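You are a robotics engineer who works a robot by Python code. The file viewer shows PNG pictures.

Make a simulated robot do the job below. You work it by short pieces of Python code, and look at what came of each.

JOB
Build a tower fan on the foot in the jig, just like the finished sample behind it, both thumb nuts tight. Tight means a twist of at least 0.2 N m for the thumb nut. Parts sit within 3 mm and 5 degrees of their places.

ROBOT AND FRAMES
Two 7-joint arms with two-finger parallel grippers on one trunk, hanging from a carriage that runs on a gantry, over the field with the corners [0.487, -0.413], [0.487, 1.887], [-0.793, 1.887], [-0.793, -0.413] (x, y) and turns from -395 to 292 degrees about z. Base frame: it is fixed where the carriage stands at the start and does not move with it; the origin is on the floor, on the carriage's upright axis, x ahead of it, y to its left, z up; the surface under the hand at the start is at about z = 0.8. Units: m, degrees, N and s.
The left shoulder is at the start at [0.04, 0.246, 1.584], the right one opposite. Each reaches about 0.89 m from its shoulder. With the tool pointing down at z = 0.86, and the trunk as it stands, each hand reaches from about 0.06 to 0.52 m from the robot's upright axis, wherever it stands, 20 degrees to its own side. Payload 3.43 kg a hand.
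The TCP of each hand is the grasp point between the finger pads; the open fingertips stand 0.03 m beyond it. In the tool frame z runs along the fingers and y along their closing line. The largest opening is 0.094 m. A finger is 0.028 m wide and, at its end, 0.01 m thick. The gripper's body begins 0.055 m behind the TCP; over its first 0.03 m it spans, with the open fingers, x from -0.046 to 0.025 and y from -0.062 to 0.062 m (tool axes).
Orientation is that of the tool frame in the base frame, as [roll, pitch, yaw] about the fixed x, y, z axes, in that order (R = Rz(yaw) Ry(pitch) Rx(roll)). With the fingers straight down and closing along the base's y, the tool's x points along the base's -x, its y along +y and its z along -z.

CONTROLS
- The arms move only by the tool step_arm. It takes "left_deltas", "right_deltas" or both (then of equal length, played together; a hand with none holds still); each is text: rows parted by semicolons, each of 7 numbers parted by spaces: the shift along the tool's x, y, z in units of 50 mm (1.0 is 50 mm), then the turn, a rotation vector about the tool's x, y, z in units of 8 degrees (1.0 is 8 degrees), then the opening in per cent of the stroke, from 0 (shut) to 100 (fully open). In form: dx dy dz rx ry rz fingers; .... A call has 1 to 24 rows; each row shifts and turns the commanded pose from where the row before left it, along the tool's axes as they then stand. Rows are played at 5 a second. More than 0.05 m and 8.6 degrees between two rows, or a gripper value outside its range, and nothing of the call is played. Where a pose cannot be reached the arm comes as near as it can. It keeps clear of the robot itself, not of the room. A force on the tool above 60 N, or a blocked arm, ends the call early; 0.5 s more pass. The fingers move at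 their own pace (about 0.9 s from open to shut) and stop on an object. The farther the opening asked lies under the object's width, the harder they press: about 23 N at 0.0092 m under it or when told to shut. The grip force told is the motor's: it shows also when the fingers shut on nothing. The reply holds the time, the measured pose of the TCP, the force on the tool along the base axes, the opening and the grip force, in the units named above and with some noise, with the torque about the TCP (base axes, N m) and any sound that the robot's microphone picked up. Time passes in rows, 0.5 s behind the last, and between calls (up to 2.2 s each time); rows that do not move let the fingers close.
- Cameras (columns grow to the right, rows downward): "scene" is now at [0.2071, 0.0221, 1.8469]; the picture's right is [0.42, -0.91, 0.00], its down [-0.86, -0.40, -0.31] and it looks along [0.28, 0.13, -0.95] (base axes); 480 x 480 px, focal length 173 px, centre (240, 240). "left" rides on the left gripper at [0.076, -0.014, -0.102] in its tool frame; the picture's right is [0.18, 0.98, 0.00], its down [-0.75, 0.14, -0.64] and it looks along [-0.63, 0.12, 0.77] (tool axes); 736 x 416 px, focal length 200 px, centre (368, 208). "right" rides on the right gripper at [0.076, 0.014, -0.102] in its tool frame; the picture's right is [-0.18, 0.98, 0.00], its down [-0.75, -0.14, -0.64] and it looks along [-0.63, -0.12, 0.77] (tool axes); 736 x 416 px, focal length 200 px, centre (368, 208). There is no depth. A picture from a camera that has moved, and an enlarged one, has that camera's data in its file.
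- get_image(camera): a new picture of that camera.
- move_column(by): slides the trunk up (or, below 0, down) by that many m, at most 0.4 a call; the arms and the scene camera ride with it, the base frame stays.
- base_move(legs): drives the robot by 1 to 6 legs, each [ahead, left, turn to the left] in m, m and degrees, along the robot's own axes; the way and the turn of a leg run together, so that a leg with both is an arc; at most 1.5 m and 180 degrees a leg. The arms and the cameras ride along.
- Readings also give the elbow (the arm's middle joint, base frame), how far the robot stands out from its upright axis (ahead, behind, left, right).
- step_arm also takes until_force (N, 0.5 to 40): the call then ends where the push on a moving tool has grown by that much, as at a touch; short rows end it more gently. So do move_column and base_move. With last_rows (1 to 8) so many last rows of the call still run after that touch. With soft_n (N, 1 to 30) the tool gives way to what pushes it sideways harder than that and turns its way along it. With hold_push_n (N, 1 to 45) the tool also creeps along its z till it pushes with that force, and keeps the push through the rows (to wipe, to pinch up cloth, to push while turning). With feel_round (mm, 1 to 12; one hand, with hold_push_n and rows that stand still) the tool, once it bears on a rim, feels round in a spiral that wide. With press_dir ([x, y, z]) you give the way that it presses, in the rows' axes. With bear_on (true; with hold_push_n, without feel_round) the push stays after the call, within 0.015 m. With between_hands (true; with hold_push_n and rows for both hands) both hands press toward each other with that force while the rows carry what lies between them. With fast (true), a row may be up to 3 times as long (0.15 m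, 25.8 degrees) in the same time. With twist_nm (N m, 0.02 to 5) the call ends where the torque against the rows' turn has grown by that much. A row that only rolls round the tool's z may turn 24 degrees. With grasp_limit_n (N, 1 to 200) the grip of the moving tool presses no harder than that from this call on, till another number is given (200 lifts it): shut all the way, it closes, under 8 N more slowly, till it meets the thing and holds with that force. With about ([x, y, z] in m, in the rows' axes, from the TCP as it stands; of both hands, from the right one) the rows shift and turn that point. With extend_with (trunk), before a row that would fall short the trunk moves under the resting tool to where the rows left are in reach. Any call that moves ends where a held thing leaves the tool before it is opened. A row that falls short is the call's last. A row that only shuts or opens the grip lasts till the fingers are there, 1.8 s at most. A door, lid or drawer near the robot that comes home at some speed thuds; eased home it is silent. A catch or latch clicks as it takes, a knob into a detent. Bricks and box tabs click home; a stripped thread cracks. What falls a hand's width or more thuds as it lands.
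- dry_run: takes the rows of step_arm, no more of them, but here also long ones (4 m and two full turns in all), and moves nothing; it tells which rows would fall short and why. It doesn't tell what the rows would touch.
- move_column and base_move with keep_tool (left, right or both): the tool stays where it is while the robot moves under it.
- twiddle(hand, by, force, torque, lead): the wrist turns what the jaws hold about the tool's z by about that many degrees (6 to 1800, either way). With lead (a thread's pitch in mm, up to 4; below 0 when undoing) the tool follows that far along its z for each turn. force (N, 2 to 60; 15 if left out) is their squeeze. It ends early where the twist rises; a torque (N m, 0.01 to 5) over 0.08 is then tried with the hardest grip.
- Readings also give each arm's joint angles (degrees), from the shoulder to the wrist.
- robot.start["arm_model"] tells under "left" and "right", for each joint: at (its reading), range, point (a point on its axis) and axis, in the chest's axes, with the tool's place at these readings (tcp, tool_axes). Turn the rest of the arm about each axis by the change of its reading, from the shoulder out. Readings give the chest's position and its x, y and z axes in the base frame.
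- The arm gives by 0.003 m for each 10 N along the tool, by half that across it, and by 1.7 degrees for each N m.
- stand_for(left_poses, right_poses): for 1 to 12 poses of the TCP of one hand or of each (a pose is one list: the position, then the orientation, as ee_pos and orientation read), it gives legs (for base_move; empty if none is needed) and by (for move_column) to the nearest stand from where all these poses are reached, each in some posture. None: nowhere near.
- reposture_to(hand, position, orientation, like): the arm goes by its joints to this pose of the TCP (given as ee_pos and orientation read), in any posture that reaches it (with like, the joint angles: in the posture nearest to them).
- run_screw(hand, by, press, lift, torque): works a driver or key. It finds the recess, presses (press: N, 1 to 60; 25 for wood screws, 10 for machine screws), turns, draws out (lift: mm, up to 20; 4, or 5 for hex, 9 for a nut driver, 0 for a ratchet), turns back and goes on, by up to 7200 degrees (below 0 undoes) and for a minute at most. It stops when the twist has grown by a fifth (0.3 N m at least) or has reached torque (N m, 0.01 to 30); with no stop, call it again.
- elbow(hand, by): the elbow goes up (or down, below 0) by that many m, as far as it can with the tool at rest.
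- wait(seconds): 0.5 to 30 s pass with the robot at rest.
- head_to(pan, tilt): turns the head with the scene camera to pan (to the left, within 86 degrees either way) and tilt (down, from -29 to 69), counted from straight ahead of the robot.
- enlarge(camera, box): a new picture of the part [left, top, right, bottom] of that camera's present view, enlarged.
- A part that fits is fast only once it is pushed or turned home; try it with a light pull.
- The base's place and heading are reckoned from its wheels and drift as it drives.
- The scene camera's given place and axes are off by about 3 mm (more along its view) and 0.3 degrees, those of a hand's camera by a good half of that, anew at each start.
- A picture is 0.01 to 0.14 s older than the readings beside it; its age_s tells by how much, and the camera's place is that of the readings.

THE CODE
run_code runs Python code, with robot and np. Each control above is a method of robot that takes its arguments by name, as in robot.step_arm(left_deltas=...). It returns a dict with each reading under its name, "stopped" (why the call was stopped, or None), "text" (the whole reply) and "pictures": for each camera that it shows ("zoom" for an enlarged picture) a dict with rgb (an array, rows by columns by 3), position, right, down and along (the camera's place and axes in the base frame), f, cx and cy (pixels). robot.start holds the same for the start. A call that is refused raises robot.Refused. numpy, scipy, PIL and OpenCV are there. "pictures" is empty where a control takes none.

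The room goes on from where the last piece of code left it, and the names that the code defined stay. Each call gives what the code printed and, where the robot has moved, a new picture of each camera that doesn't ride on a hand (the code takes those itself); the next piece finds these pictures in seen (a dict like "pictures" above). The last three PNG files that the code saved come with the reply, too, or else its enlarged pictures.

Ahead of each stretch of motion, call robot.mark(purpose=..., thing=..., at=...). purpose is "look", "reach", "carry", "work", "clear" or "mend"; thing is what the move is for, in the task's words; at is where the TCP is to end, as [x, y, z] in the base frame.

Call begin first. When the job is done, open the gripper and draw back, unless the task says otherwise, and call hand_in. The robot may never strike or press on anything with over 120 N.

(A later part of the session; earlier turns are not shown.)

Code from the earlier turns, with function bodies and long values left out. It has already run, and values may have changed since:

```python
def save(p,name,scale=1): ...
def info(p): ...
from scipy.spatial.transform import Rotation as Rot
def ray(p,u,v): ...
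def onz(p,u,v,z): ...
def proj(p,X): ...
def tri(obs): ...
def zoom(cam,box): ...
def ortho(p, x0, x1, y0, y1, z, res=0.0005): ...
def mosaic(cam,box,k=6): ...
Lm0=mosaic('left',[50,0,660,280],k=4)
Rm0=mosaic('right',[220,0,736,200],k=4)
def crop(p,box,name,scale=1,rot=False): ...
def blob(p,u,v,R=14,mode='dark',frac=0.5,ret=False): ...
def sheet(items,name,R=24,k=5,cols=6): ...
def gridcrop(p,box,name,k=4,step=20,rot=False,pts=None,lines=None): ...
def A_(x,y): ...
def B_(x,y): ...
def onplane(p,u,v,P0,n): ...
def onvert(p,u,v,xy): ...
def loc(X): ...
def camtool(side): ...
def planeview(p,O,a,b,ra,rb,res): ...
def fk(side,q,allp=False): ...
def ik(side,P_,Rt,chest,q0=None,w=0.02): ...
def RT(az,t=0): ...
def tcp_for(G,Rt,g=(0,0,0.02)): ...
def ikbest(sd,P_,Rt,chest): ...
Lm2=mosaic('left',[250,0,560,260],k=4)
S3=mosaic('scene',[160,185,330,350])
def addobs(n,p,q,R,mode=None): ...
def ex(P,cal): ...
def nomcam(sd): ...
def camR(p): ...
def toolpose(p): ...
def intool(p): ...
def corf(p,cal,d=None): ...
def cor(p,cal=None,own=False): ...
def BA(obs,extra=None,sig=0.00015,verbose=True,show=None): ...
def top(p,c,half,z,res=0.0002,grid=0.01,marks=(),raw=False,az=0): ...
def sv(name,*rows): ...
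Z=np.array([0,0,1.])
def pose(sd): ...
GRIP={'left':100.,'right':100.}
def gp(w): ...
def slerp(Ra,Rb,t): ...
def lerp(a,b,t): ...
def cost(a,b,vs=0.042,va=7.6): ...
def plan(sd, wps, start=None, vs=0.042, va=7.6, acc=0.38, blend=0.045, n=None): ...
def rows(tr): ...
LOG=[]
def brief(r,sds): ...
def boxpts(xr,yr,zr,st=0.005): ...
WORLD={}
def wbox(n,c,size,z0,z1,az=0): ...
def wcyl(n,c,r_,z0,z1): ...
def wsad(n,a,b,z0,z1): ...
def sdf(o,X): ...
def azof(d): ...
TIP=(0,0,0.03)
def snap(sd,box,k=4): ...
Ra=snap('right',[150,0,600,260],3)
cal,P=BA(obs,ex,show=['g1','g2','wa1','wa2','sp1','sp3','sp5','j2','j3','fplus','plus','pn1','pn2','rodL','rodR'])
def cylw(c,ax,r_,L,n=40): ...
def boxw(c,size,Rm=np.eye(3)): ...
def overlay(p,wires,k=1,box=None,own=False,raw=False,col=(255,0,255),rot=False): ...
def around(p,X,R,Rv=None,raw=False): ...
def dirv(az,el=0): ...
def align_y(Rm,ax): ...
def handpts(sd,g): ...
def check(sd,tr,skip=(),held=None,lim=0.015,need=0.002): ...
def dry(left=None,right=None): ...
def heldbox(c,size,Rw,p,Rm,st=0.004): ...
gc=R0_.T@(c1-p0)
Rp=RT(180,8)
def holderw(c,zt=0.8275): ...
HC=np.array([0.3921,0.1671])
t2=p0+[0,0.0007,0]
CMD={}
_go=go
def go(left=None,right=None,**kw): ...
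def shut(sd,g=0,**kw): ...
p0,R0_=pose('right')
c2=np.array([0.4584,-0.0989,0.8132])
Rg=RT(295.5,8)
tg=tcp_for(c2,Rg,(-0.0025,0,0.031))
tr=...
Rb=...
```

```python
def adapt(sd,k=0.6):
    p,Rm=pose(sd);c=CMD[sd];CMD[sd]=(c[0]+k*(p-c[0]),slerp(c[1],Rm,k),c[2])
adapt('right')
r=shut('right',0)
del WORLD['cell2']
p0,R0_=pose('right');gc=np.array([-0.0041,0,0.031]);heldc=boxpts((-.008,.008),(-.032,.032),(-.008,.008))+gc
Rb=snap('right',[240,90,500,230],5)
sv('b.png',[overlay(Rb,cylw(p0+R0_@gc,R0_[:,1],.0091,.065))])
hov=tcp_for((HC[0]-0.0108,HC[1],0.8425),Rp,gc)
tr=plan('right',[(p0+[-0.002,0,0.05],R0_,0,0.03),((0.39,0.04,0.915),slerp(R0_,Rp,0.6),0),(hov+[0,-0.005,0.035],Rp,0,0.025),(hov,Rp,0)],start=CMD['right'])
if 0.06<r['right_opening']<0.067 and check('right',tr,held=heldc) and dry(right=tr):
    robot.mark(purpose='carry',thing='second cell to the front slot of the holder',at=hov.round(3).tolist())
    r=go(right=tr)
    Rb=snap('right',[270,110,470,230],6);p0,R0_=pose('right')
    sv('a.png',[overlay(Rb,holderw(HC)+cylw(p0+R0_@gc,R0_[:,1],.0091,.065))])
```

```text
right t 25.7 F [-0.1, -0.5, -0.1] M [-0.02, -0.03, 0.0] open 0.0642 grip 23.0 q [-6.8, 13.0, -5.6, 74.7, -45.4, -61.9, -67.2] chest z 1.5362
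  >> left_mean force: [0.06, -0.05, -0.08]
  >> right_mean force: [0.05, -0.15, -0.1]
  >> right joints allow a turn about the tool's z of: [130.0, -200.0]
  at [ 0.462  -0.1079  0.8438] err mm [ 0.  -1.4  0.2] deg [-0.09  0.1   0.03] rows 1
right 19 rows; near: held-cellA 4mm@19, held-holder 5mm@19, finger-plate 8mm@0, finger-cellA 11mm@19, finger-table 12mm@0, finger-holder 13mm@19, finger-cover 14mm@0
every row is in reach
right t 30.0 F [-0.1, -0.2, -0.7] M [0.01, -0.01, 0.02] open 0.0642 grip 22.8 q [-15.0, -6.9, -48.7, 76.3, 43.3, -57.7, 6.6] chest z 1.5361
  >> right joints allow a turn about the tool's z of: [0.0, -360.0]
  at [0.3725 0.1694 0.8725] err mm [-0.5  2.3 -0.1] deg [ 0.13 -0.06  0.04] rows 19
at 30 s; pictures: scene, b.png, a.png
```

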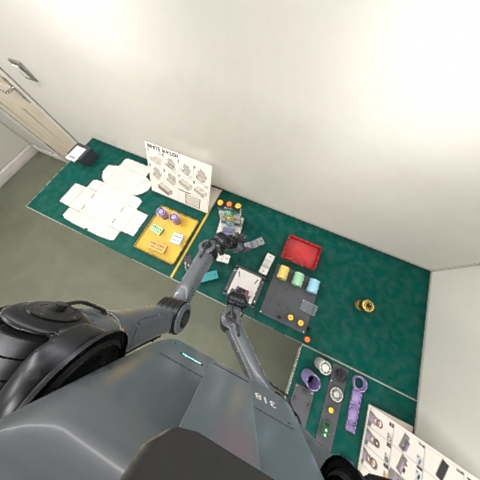

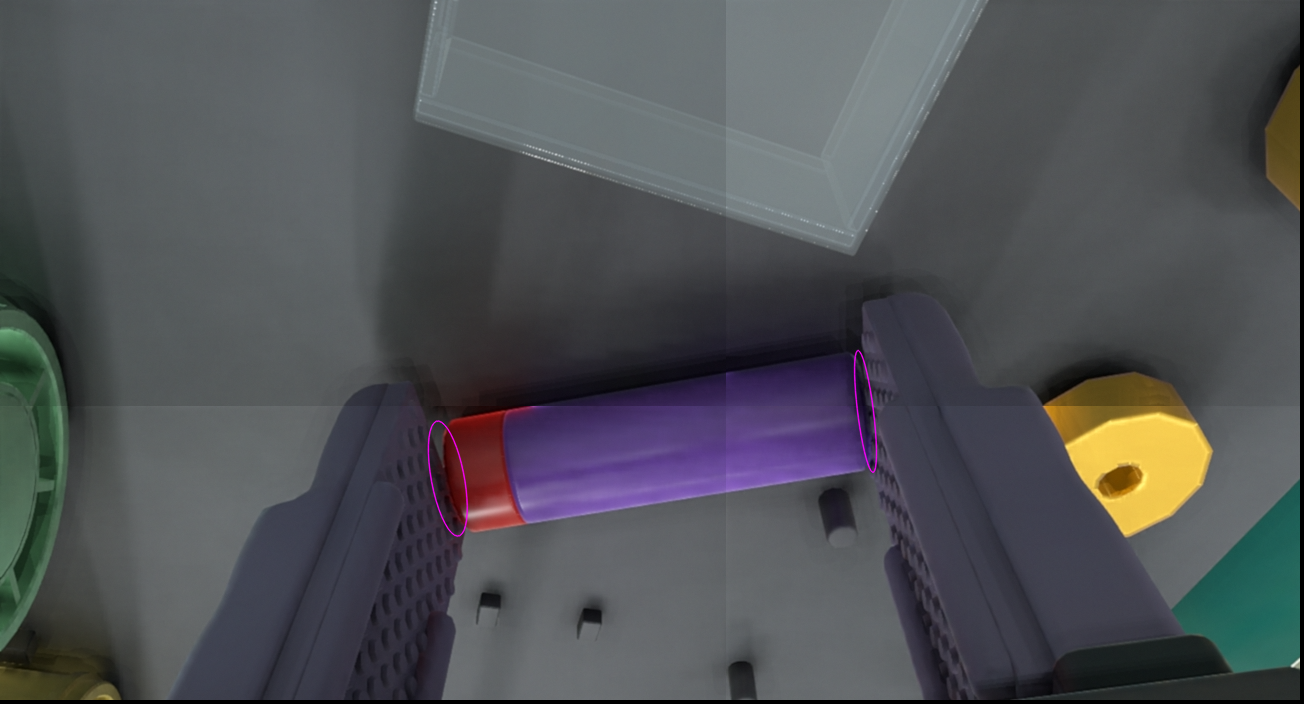

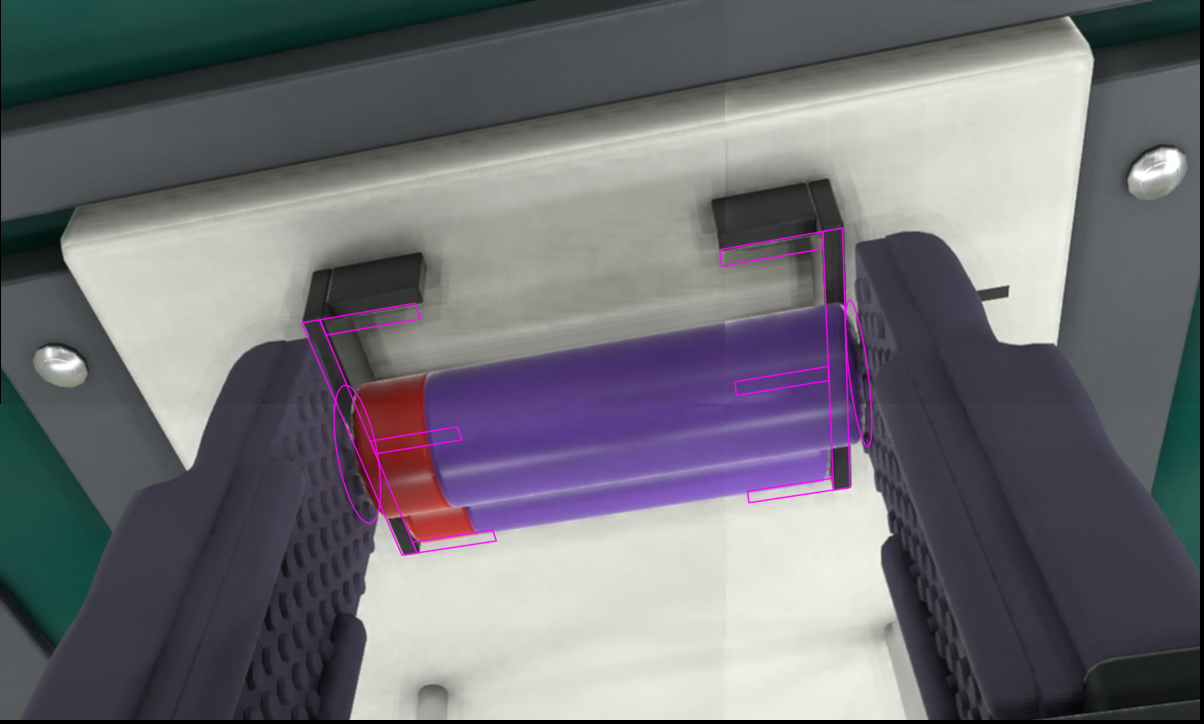

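```python
for sd,p,Rm,e,o in LOG:
    Re=Rot.from_euler('xyz',o,degrees=True).as_matrix()
    print(sd,p,'read-cam world',np.round((np.array(e)-p)*1000,1),'tool',np.round(Rm.T@(np.array(e)-p)*1000,1),'rot tool',np.round(np.degrees(Rot.from_matrix(Rm.T@Re).as_rotvec()),2))
print(CMD['right'])
```

```text
left [0.6291 0.2579 0.8955] read-cam world [-0.4 -0.8 -0.6] tool [ 0.1 -0.9  0.6] rot tool [-0.14 -0.03 -0.11]
right [0.4546 0.048  0.8931] read-cam world [-1.6 -0.8 -1.6] tool [0.2 1.8 1.6] rot tool [0.03 0.12 0.01]
right [0.4544 0.0497 0.8433] read-cam world [ 1.1  0.  -0.7] tool [ 0.6 -1.   0.5] rot tool [-0.15  0.09 -0.07]
right [0.4558 0.0489 0.8427] read-cam world [-0.2  0.8 -2.1] tool [-0.5 -0.4  2.1] rot tool [-0.11  0.02  0.02]
right [0.3976 0.1681 0.873 ] read-cam world [ 0.  -0.1 -0.3] tool [ 0.  -0.1  0.3] rot tool [-0.03  0.14 -0.01]
right [0.3983 0.1679 0.8683] read-cam world [-0.5 -0.8 -1.1] tool [ 0.6 -0.8  1. ] rot tool [-0.02 -0.03 -0.04]
right [0.3985 0.166  0.8605] read-cam world [ 0.   1.6 -0.6] tool [0.1 1.6 0.6] rot tool [-0.04  0.13  0.06]
right [0.3985 0.166  0.8605] read-cam world [-0.1  1.6 -0.6] tool [0.2 1.6 0.6] rot tool [-0.05  0.13  0.07]
right [ 0.4624 -0.1075  0.8436] read-cam world [-0.5  0.4 -0.1] tool [-0.5  0.3  0.2] rot tool [ 0.02 -0.02 -0.01]
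right [ 0.462  -0.1079  0.8438] read-cam world [-0.6  0.4 -0.2] tool [-0.6  0.4  0.3] rot tool [0.08 0.05 0.  ]
right [0.3725 0.1694 0.8725] read-cam world [-2.1  1.3 -0.6] tool [2.1 1.3 0.3] rot tool [ 0.02  0.06 -0.08]
(array([0.3729, 0.1671, 0.8726]), array([[-0.9903,  0.    ,  0.1392],
       [ 0.    ,  1.    , -0.    ],
       [-0.1392, -0.    , -0.9903]]), np.float64(0.0))
at 30 s; pictures: none, as the robot has not moved
```

```python
p0,R0_=pose('right')
tg=tcp_for((HC[0]-0.0108,0.1668,0.8295),Rp,gc)
tr=[(p0,R0_,0),(tg+[0,0,0.011],Rp,0),(tg+[0,0,0.009],Rp,0),(tg+[0,0,0.005],Rp,0),(tg+[0,0,0.0015],Rp,0),(tg,Rp,0)]
robot.mark(purpose='carry',thing='second cell into the front slot',at=tg.round(3).tolist())
r=go(right=tr,until_force=4)
Rb=snap('right',[270,110,470,230],6);p0,R0_=pose('right')
sv('a.png',[overlay(Rb,holderw(HC)+cylw(p0+R0_@gc,R0_[:,1],.0091,.065))])
```

```text
right t 31.2 F [0.3, 0.3, 1.0] M [0.0, -0.01, -0.02] open 0.0642 grip 23.0 q [-15.1, -6.9, -47.8, 75.8, 42.2, -57.1, 6.9] chest z 1.536
  >> right joints allow a turn about the tool's z of: [0.0, -360.0]
  >> stopped in row 4 (right hand): the force on the tool changed by as much as was asked; the commanded pose now lies on the row's line, as far along as the tool got
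  STOPPED stopped in row 4 (right hand): the force on the tool changed by as much as was asked; the commanded pose now lies on the row's line, as far along as the tool got
  at [0.3741 0.1667 0.8677] err mm [ 1.1 -0.1  8.1] deg [ 0.07 -0.25  0.06] rows 5
at 31 s; pictures: scene, a.png
```

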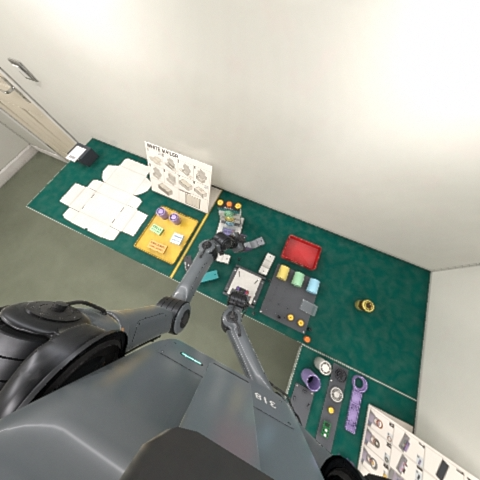

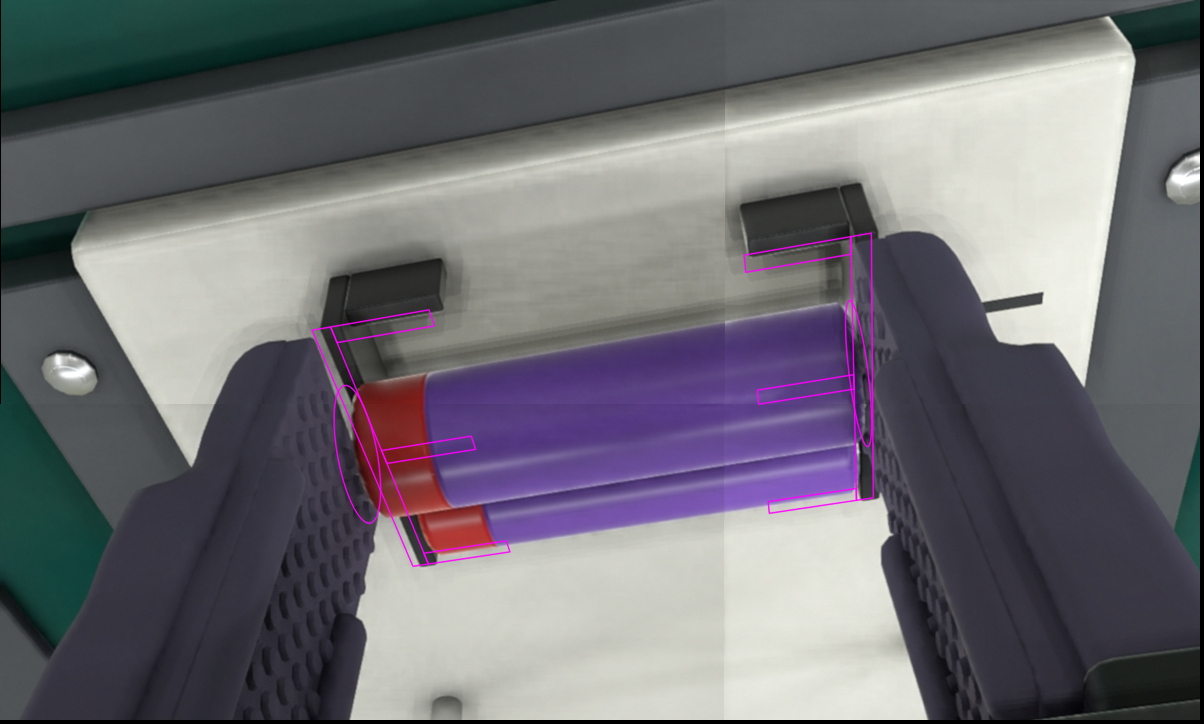

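```python
p0,R0_=pose('right')
t2=np.r_[p0[0]-0.0008,p0[1]+0.0012,tg[2]]
tr=[(p0,R0_,0),(np.r_[t2[:2],p0[2]+0.0005],R0_,0),(np.r_[t2[:2],p0[2]-0.001],R0_,0),(np.r_[t2[:2],p0[2]-0.004],R0_,0),(t2+[0,0,0.0012],R0_,0),(t2,R0_,0)]
r=go(right=tr,until_force=4)
Rb=snap('right',[270,110,470,230],6);p0,R0_=pose('right')
sv('a.png',[overlay(Rb,holderw(HC)+cylw(p0+R0_@gc,R0_[:,1],.0091,.065))])
```

```text
right t 32.5 F [0.3, -1.0, 0.2] M [0.0, 0.04, -0.01] open 0.0642 grip 23.3 q [-15.0, -7.5, -47.0, 74.0, 40.8, -55.7, 7.8] chest z 1.536
  >> right joints allow a turn about the tool's z of: [0.0, -360.0]
  at [0.3718 0.1685 0.8601] err mm [-1.4  0.6  0.5] deg [ 0.01  0.08 -0.01] rows 5
at 32 s; pictures: scene, a.png
```

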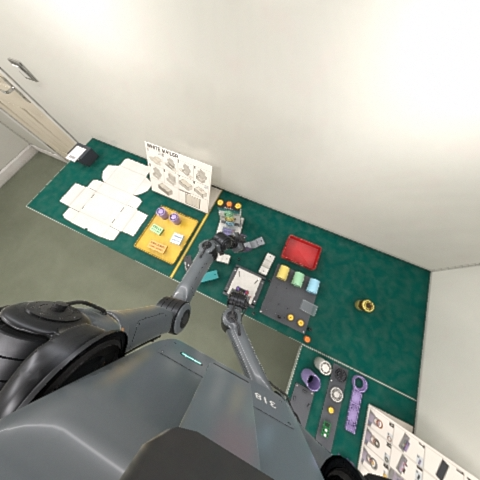

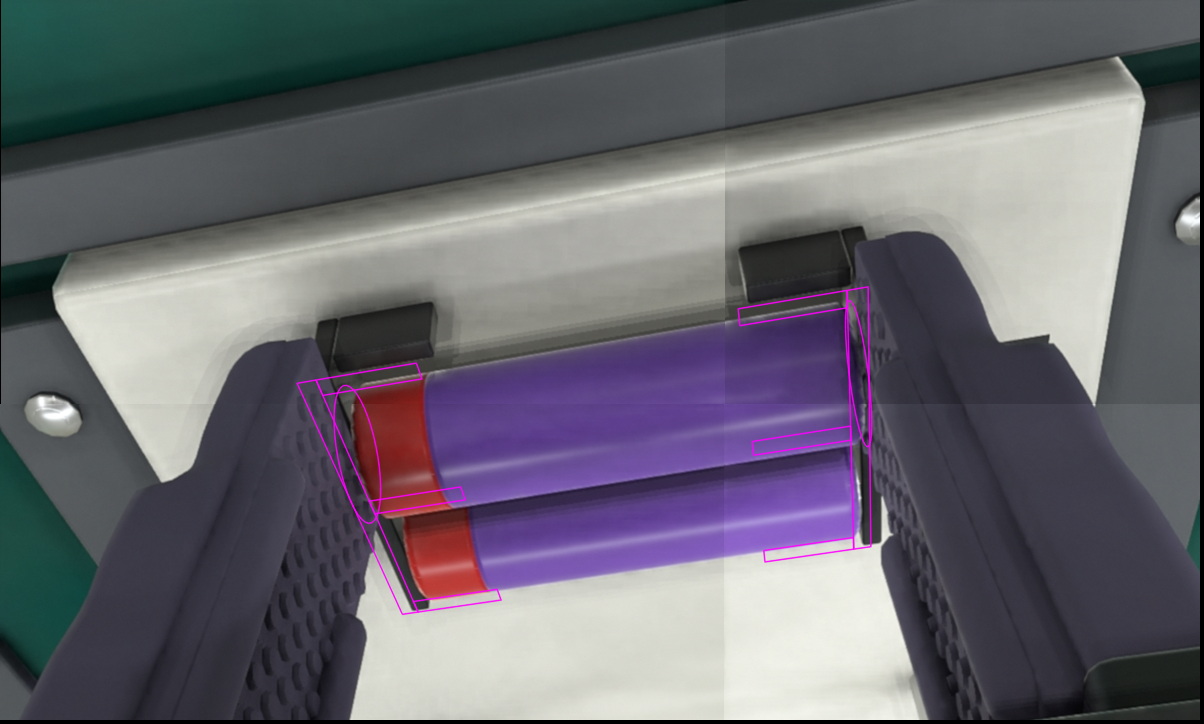

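```python
robot.mark(purpose='clear',thing='second cell',at=CMD['right'][0].round(3).tolist())
r=shut('right',gp(0.076))
Rb=snap('right',[240,90,520,240],5)
def circ(c,r_): return cylw(c,Z,r_,0)[:1]
w=holderw(HC)+sum([circ(P[n],.004) for n in ('j3','j4','fplus')],[])+circ((*P['rodR'][:2],.8162),.003)+circ((*P['rodL'][:2],.8162),.003)
sv('a.png',[overlay(Rb,w)])
Sa=snap('scene',[160,185,330,350],6);save(Sa,'b.png')
```

```text
right t 33.2 F [-0.2, -0.6, 0.5] M [-0.01, -0.02, 0.01] open 0.0757 grip 0.1 q [-15.0, -7.5, -47.0, 74.0, 40.8, -55.7, 7.8] chest z 1.536
  >> left_mean force: [-0.03, -0.19, -0.09]
  >> right_mean force: [0.33, 0.12, -0.35]
  >> right joints allow a turn about the tool's z of: [0.0, -360.0]
  at [0.3717 0.1686 0.8602] err mm [-1.5  0.7  0.6] deg [ 0.03  0.09 -0.01] rows 1
at 33 s; pictures: scene, a.png, b.png
```

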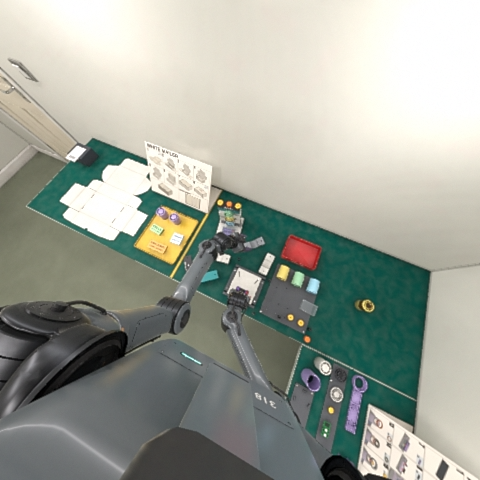

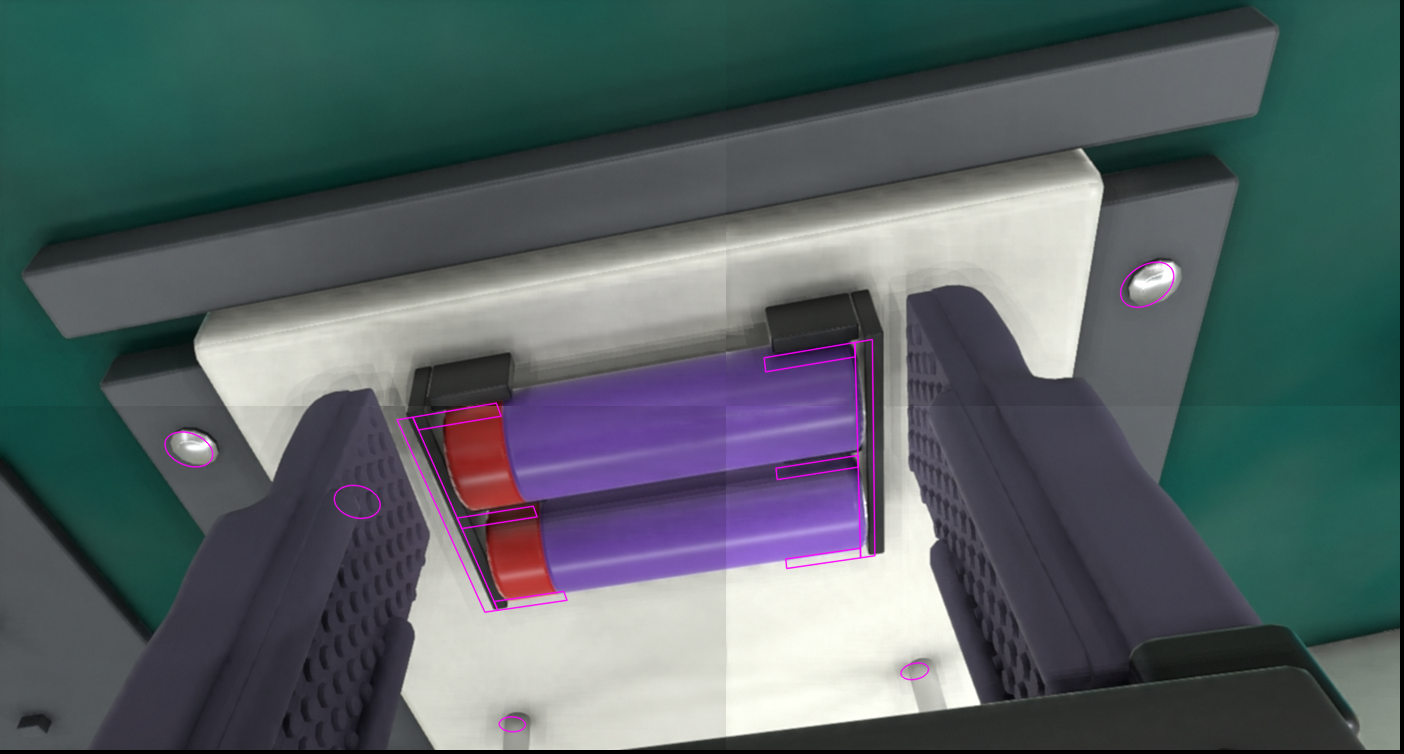

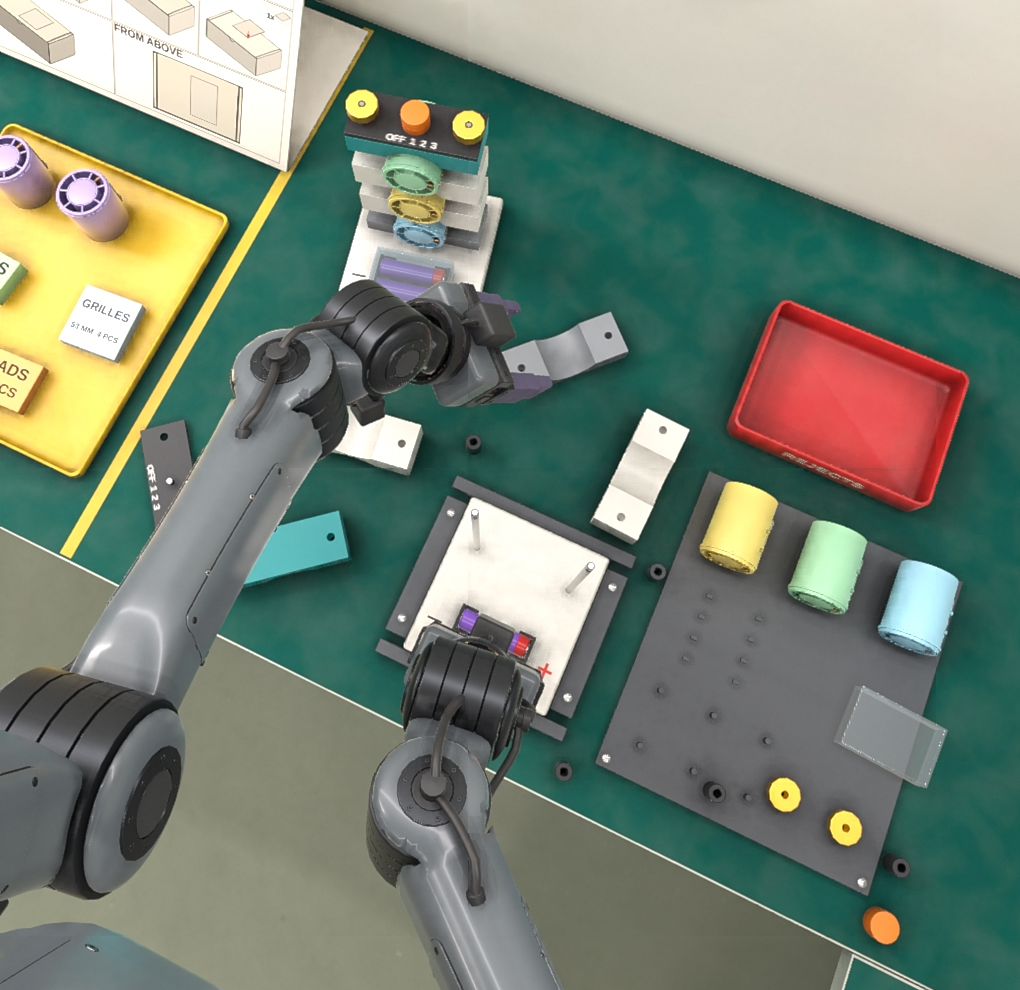

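```python
wbox('cellA',HC,(.040,.065),.8,.8345)
cv=np.array([0.470,-0.182,0.815]);Rg=RT(176.8,8);tg=tcp_for((cv[0],cv[1],0.8115),Rg,TIP)
p0,R0_=pose('right')
tr=plan('right',[(p0+[0,0,0.05],R0_,gp(0.08),0.03),((0.395,0.03,0.915),R0_,100),(tg+[0,0,0.065],Rg,100,0.04),(tg,Rg,100)])
if check('right',tr,skip=[('finger','holder'),('finger','cellA')]) and dry(right=tr):
    robot.mark(purpose='reach',thing='clear cell cover',at=tg.round(3).tolist())
    r=go(right=tr)
    r=shut('right',0)
    Rb=snap('right',[240,70,500,230],5);p0,R0_=pose('right')
    Rz=lambda a: Rot.from_euler('z',a,degrees=True).as_matrix()
    sv('a.png',[overlay(Rb,boxw(cv,(.052,.078,.022),Rz(-3.2)))])
```

```text
right 14 rows; near: finger-plate 6mm@14, finger-cover 7mm@13, finger-table 10mm@14, finger-foot 12mm@0
every row is in reach
right t 36.4 F [-0.6, 0.0, 1.0] M [0.01, 0.0, -0.01] open 0.0914 grip 0.1 q [-15.5, -3.1, 14.0, 82.6, -3.8, -58.8, -7.7] chest z 1.5361
  >> right joints allow a turn about the tool's z of: [30.0, -310.0]
  at [ 0.4656 -0.1822  0.842 ] err mm [-0.3 -0.5  0.8] deg [-0.4  -0.14  0.04] rows 14
right t 37.6 F [-0.2, 0.5, -0.1] M [0.0, 0.01, -0.01] open 0.0773 grip 23.1 q [-15.5, -3.1, 14.0, 82.6, -3.8, -58.8, -7.7] chest z 1.536
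  >> left_mean force: [-0.01, 0.2, -0.1]
  >> right_mean force: [-0.14, 0.04, 0.16]
  >> right joints allow a turn about the tool's z of: [30.0, -310.0]
  at [ 0.4657 -0.1822  0.8421] err mm [-0.1 -0.5  0.9] deg [-0.41 -0.17  0.05] rows 1
at 38 s; pictures: scene, a.png
```

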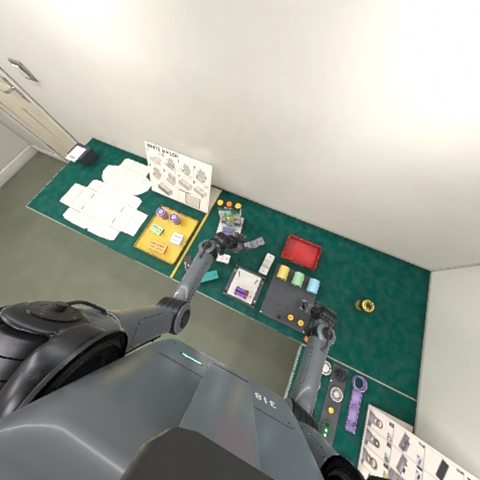

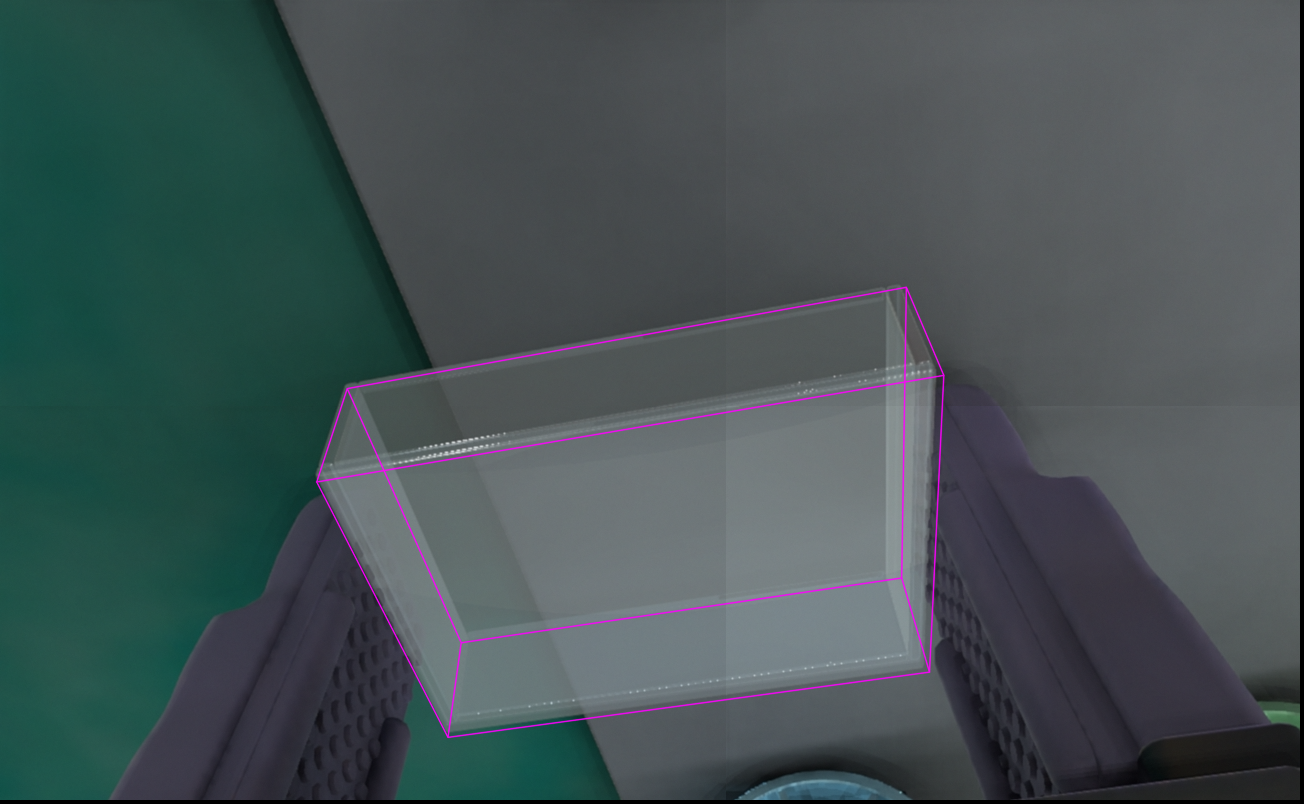

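```python
del WORLD['cover']
cv=np.array([0.4694,-0.1823,0.8145]);gv=R0_.T@(cv-p0);Rv=R0_.T@Rz(-3.15)
heldv=heldbox(cv,(.052,.078,.021),Rz(-3.2),p0,R0_)
Rp=Rv.T;hov=tcp_for((HC[0],HC[1],0.839+0.0105),Rp,gv)
tr=plan('right',[(p0+[-0.003,0,0.06],R0_,0,0.035),((0.385,0.02,0.915),Rp,0),(hov+[0,0,0.035],Rp,0,0.03),(hov,Rp,0)])
if check('right',tr,held=heldv) and dry(right=tr):
    robot.mark(purpose='carry',thing='clear cover over the cells',at=hov.round(3).tolist())
    r=go(right=tr)
    Rb=snap('right',[240,70,500,230],6);p0,R0_=pose('right')
    sv('a.png',[overlay(Rb,holderw(HC)+boxw(p0+R0_@gv,(.052,.078,.021),R0_@Rv))]);print(p0+R0_@gv)
```

```text
right 13 rows; near: held-cellA 4mm@13, finger-plate 6mm@0, finger-table 10mm@0, held-holder 10mm@13, finger-cellA 12mm@13
every row is in reach
right t 40.8 F [-0.1, 0.5, -0.8] M [0.0, 0.0, 0.03] open 0.0773 grip 23.3 q [-13.3, -7.2, -48.1, 76.4, 44.0, -59.4, 5.6] chest z 1.536
  >> right joints allow a turn about the tool's z of: [0.0, -360.0]
  at [0.3888 0.1658 0.8792] err mm [ 0.3 -1.2  2.1] deg [ 0.17 -0.02 -0.51] rows 13
[0.3925 0.1659 0.8516]
at 41 s; pictures: scene, a.png
```

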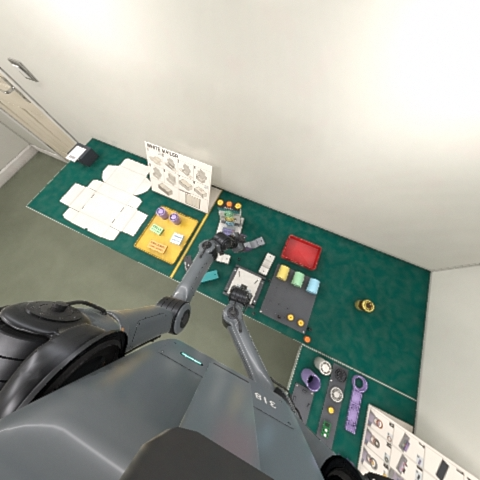

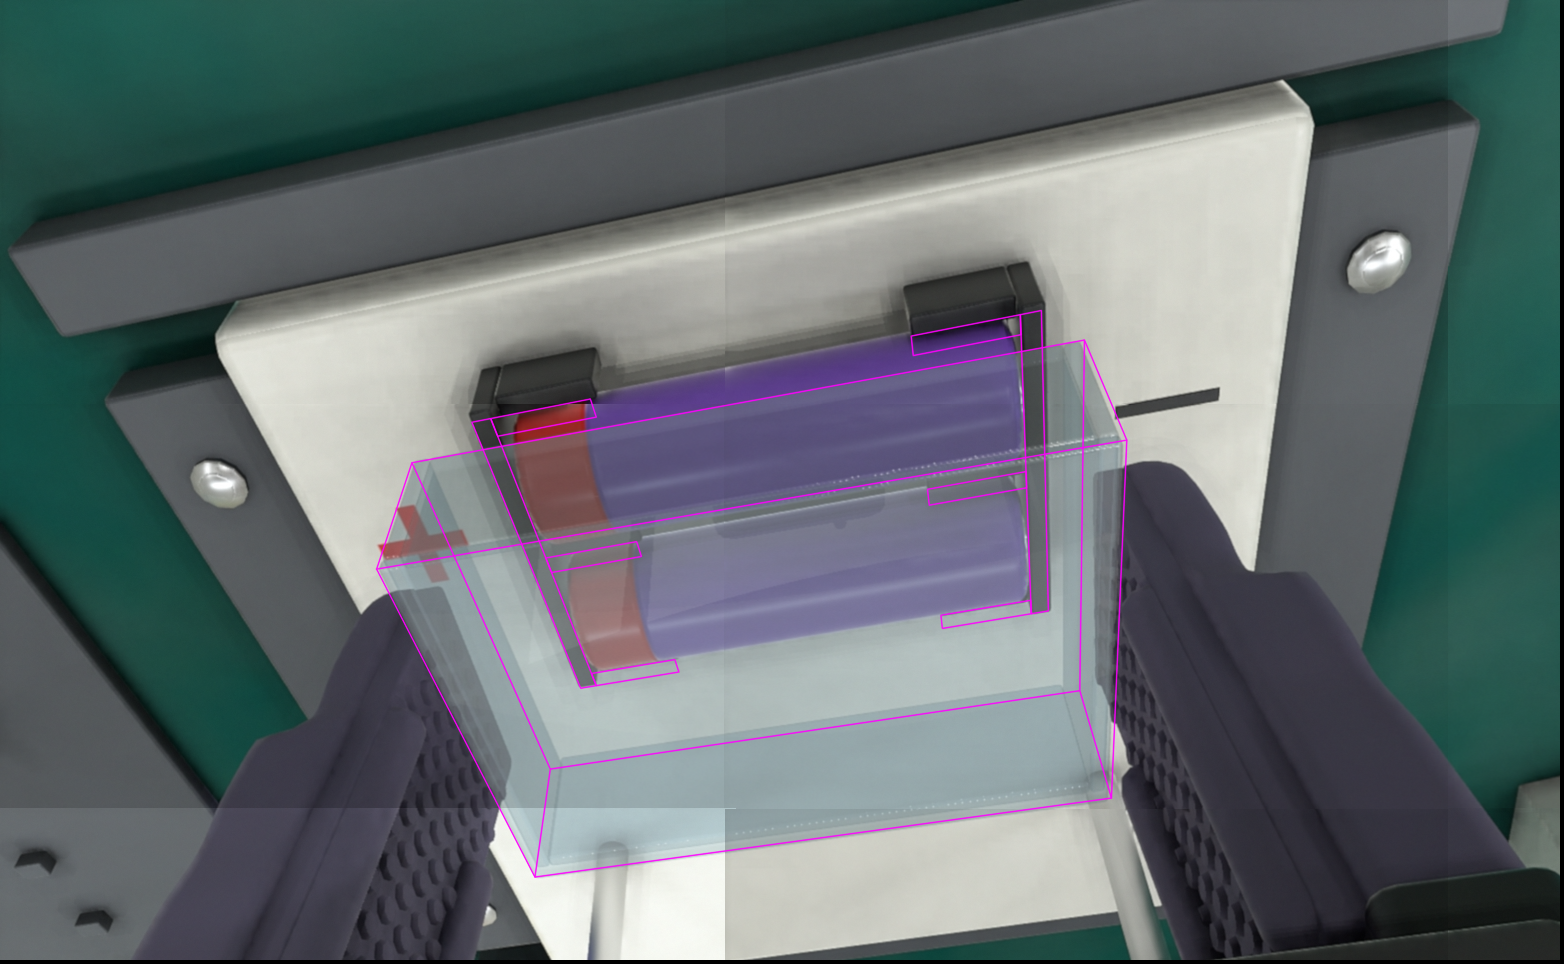

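```python
def down(sd,tg,Rm,g,hs,**kw):
    p0,R0_=pose(sd);return go(**{sd:[(p0,R0_,g)]+[(np.asarray(tg)+[0,0,h],Rm,g) for h in hs]},**kw)
tg=tcp_for((HC[0]-0.0003,HC[1]+0.0002,0.8162+0.0105),Rp,gv)
robot.mark(purpose='carry',thing='clear cover down over the cells',at=tg.round(3).tolist())
r=down('right',tg,Rp,0,[.021,.016,.011,.006,.002,-.0015],until_force=4)
Rb=snap('right',[240,90,500,230],5);p0,R0_=pose('right')
sv('a.png',[overlay(Rb,holderw(HC)+boxw(p0+R0_@gv,(.052,.078,.021),R0_@Rv))]);print(p0+R0_@gv)
```

```text
right t 42.2 F [-0.2, -0.1, 0.4] M [-0.04, 0.01, 0.01] open 0.0773 grip 22.4 q [-13.0, -8.2, -46.7, 73.5, 41.5, -57.4, 6.6] chest z 1.536
  >> right joints allow a turn about the tool's z of: [0.0, -360.0]
  >> stopped in row 5 (right hand): the force on the tool changed by as much as was asked; the commanded pose now lies on the row's line, as far along as the tool got
  STOPPED stopped in row 5 (right hand): the force on the tool changed by as much as was asked; the commanded pose now lies on the row's line, as far along as the tool got
  at [0.3909 0.1694 0.8672] err mm [ 2.8  2.2 14.4] deg [ 0.15 -0.01  0.06] rows 6
[0.3946 0.1696 0.8396]
at 42 s; pictures: scene, a.png
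```

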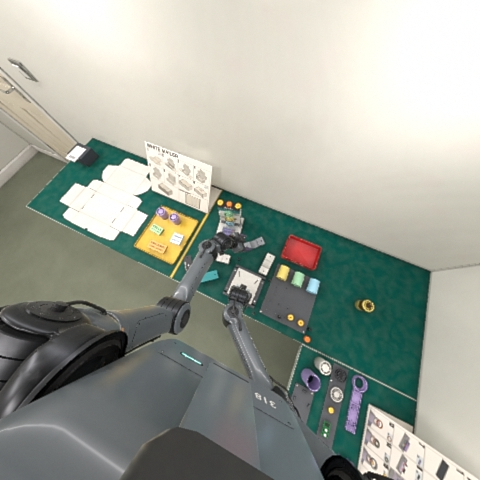

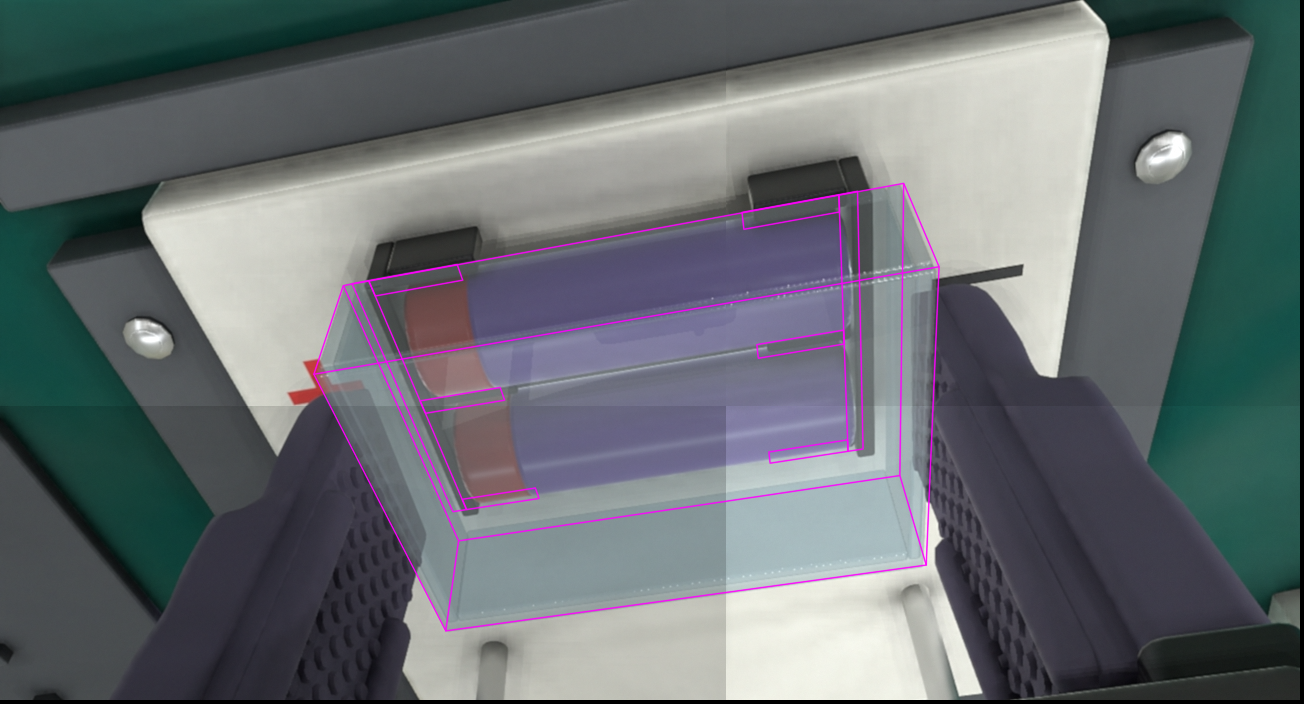

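```python
CH={sd:[] for sd in ('left','right')}   # pairs (commanded, measured) since the last restart
def nudge(sd,d,zs,g,Rm=None,**kw):
    p0,R0_=pose(sd);Rm=R0_ if Rm is None else Rm
    return go(**{sd:[(p0,R0_,g)]+[(np.r_[p0[0]+d[0],p0[1]+d[1],z],Rm,g) for z in zs]},**kw)
zt_=tg[2]
r=nudge('right',(-0.0019,-0.0010),[p0[2]+0.0005,p0[2],p0[2]-.004,p0[2]-.008,zt_+.002,zt_-.0015],0,until_force=4)
Rb=snap('right',[240,90,500,230],5);p0,R0_=pose('right')
sv('a.png',[overlay(Rb,holderw(HC)+boxw(p0+R0_@gv,(.052,.078,.021),R0_@Rv))]);print(p0+R0_@gv)
```

```text
right t 44.2 F [0.4, 1.4, -0.5] M [-0.02, -0.09, 0.0] open 0.0773 grip 22.5 q [-13.1, -8.8, -45.5, 71.1, 39.5, -55.0, 7.8] chest z 1.536
  >> right joints allow a turn about the tool's z of: [0.0, -350.0]
  >> heard: snap
  >> stopped in row 6 (right hand): the force on the tool changed by as much as was asked; the commanded pose now lies on the row's line, as far along as the tool got
  STOPPED stopped in row 6 (right hand): the force on the tool changed by as much as was asked; the commanded pose now lies on the row's line, as far along as the tool got
  at [0.3877 0.1676 0.8539] err mm [-1.3 -0.8  1.2] deg [-0.07 -0.17  0.01] rows 6
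[0.3914 0.1678 0.8264]
at 44 s; pictures: scene, a.png
```

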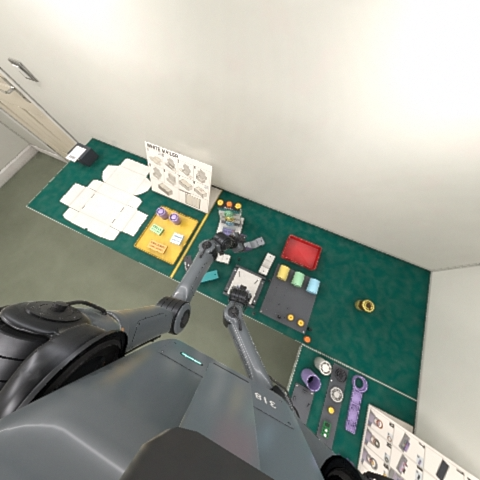

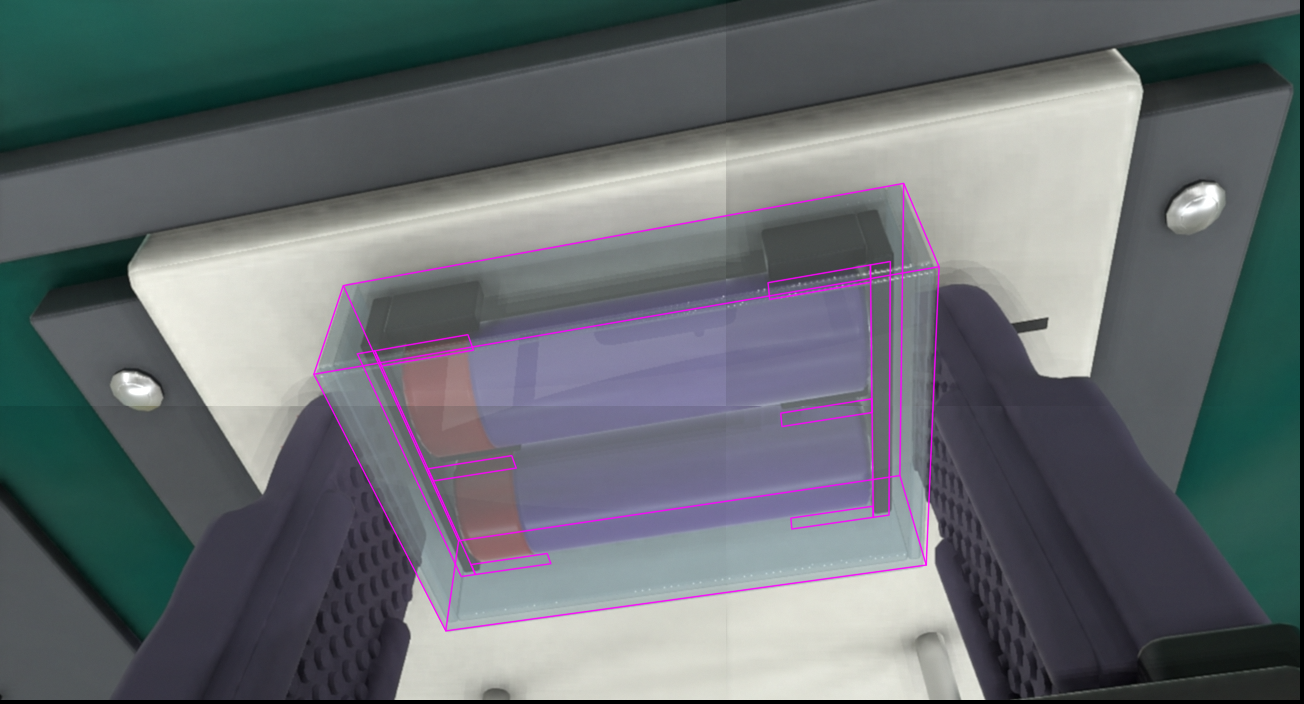

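```python
sc=(P['srR']+P['srL'])/2;sey=(P['srL']-P['srR']);sey/=np.linalg.norm(sey);sex=np.cross(sey,Z);Rs=np.stack([sex,sey,Z],1);ZF=0.8162
def S_(x,y,h): return np.r_[sc[:2],ZF]+Rs@np.array([x,y,h])
w=[]
for h0,h1 in ((0,.020),(.0465,.0798),(.1068,.140),(.167,.191),(.191,.197)): w+=boxw(S_(0,0,(h0+h1)/2),(.044,.116,h1-h0),Rs)
wf=[]
for h in (.033,.0933,.1535): wf+=cylw(S_(-.0335,0,h),sex,.0262,0)[:1]+cylw(S_(-.0335,0,h),sex,.014,0)[:1]
wf+=cylw(S_(.0335,0,.1535),sex,.025,0)[:1]
Lx=snap('left',[480,60,736,330],4)
sv('a.png',[overlay(Lm0,w+wf,2,(1310,590,1630,1010),own=True),overlay(Lm2,w+wf,1.7,(280,250,730,650),own=True)])
sv('b.png',[overlay(Lx,w+wf,1)])
wf=[]
FAN={'fy':np.array([0.5835,0.0035,0.8315]),'fg':np.array([0.5835,-0.0815,0.8315]),'fb':np.array([0.5835,-0.1665,0.8315])}
for c in FAN.values(): wf+=cylw(c-[.0335,0,0],(1,0,0),.0262,0)[:1]+cylw(c-[.0335,0,0],(1,0,0),.014,0)[:1]+cylw(c+[.0335,0,0],(1,0,0),.025,0)[:1]
sv('c.png',[overlay(S3,wf,4,(680,470,980,670))],[overlay(Rm0,wf,1.5,(620,130,1250,480),own=True),overlay(Ra,wf,1,(0,0,340,270),own=True)])
```

```text
at 44 s; pictures: a.png, b.png, c.png
```

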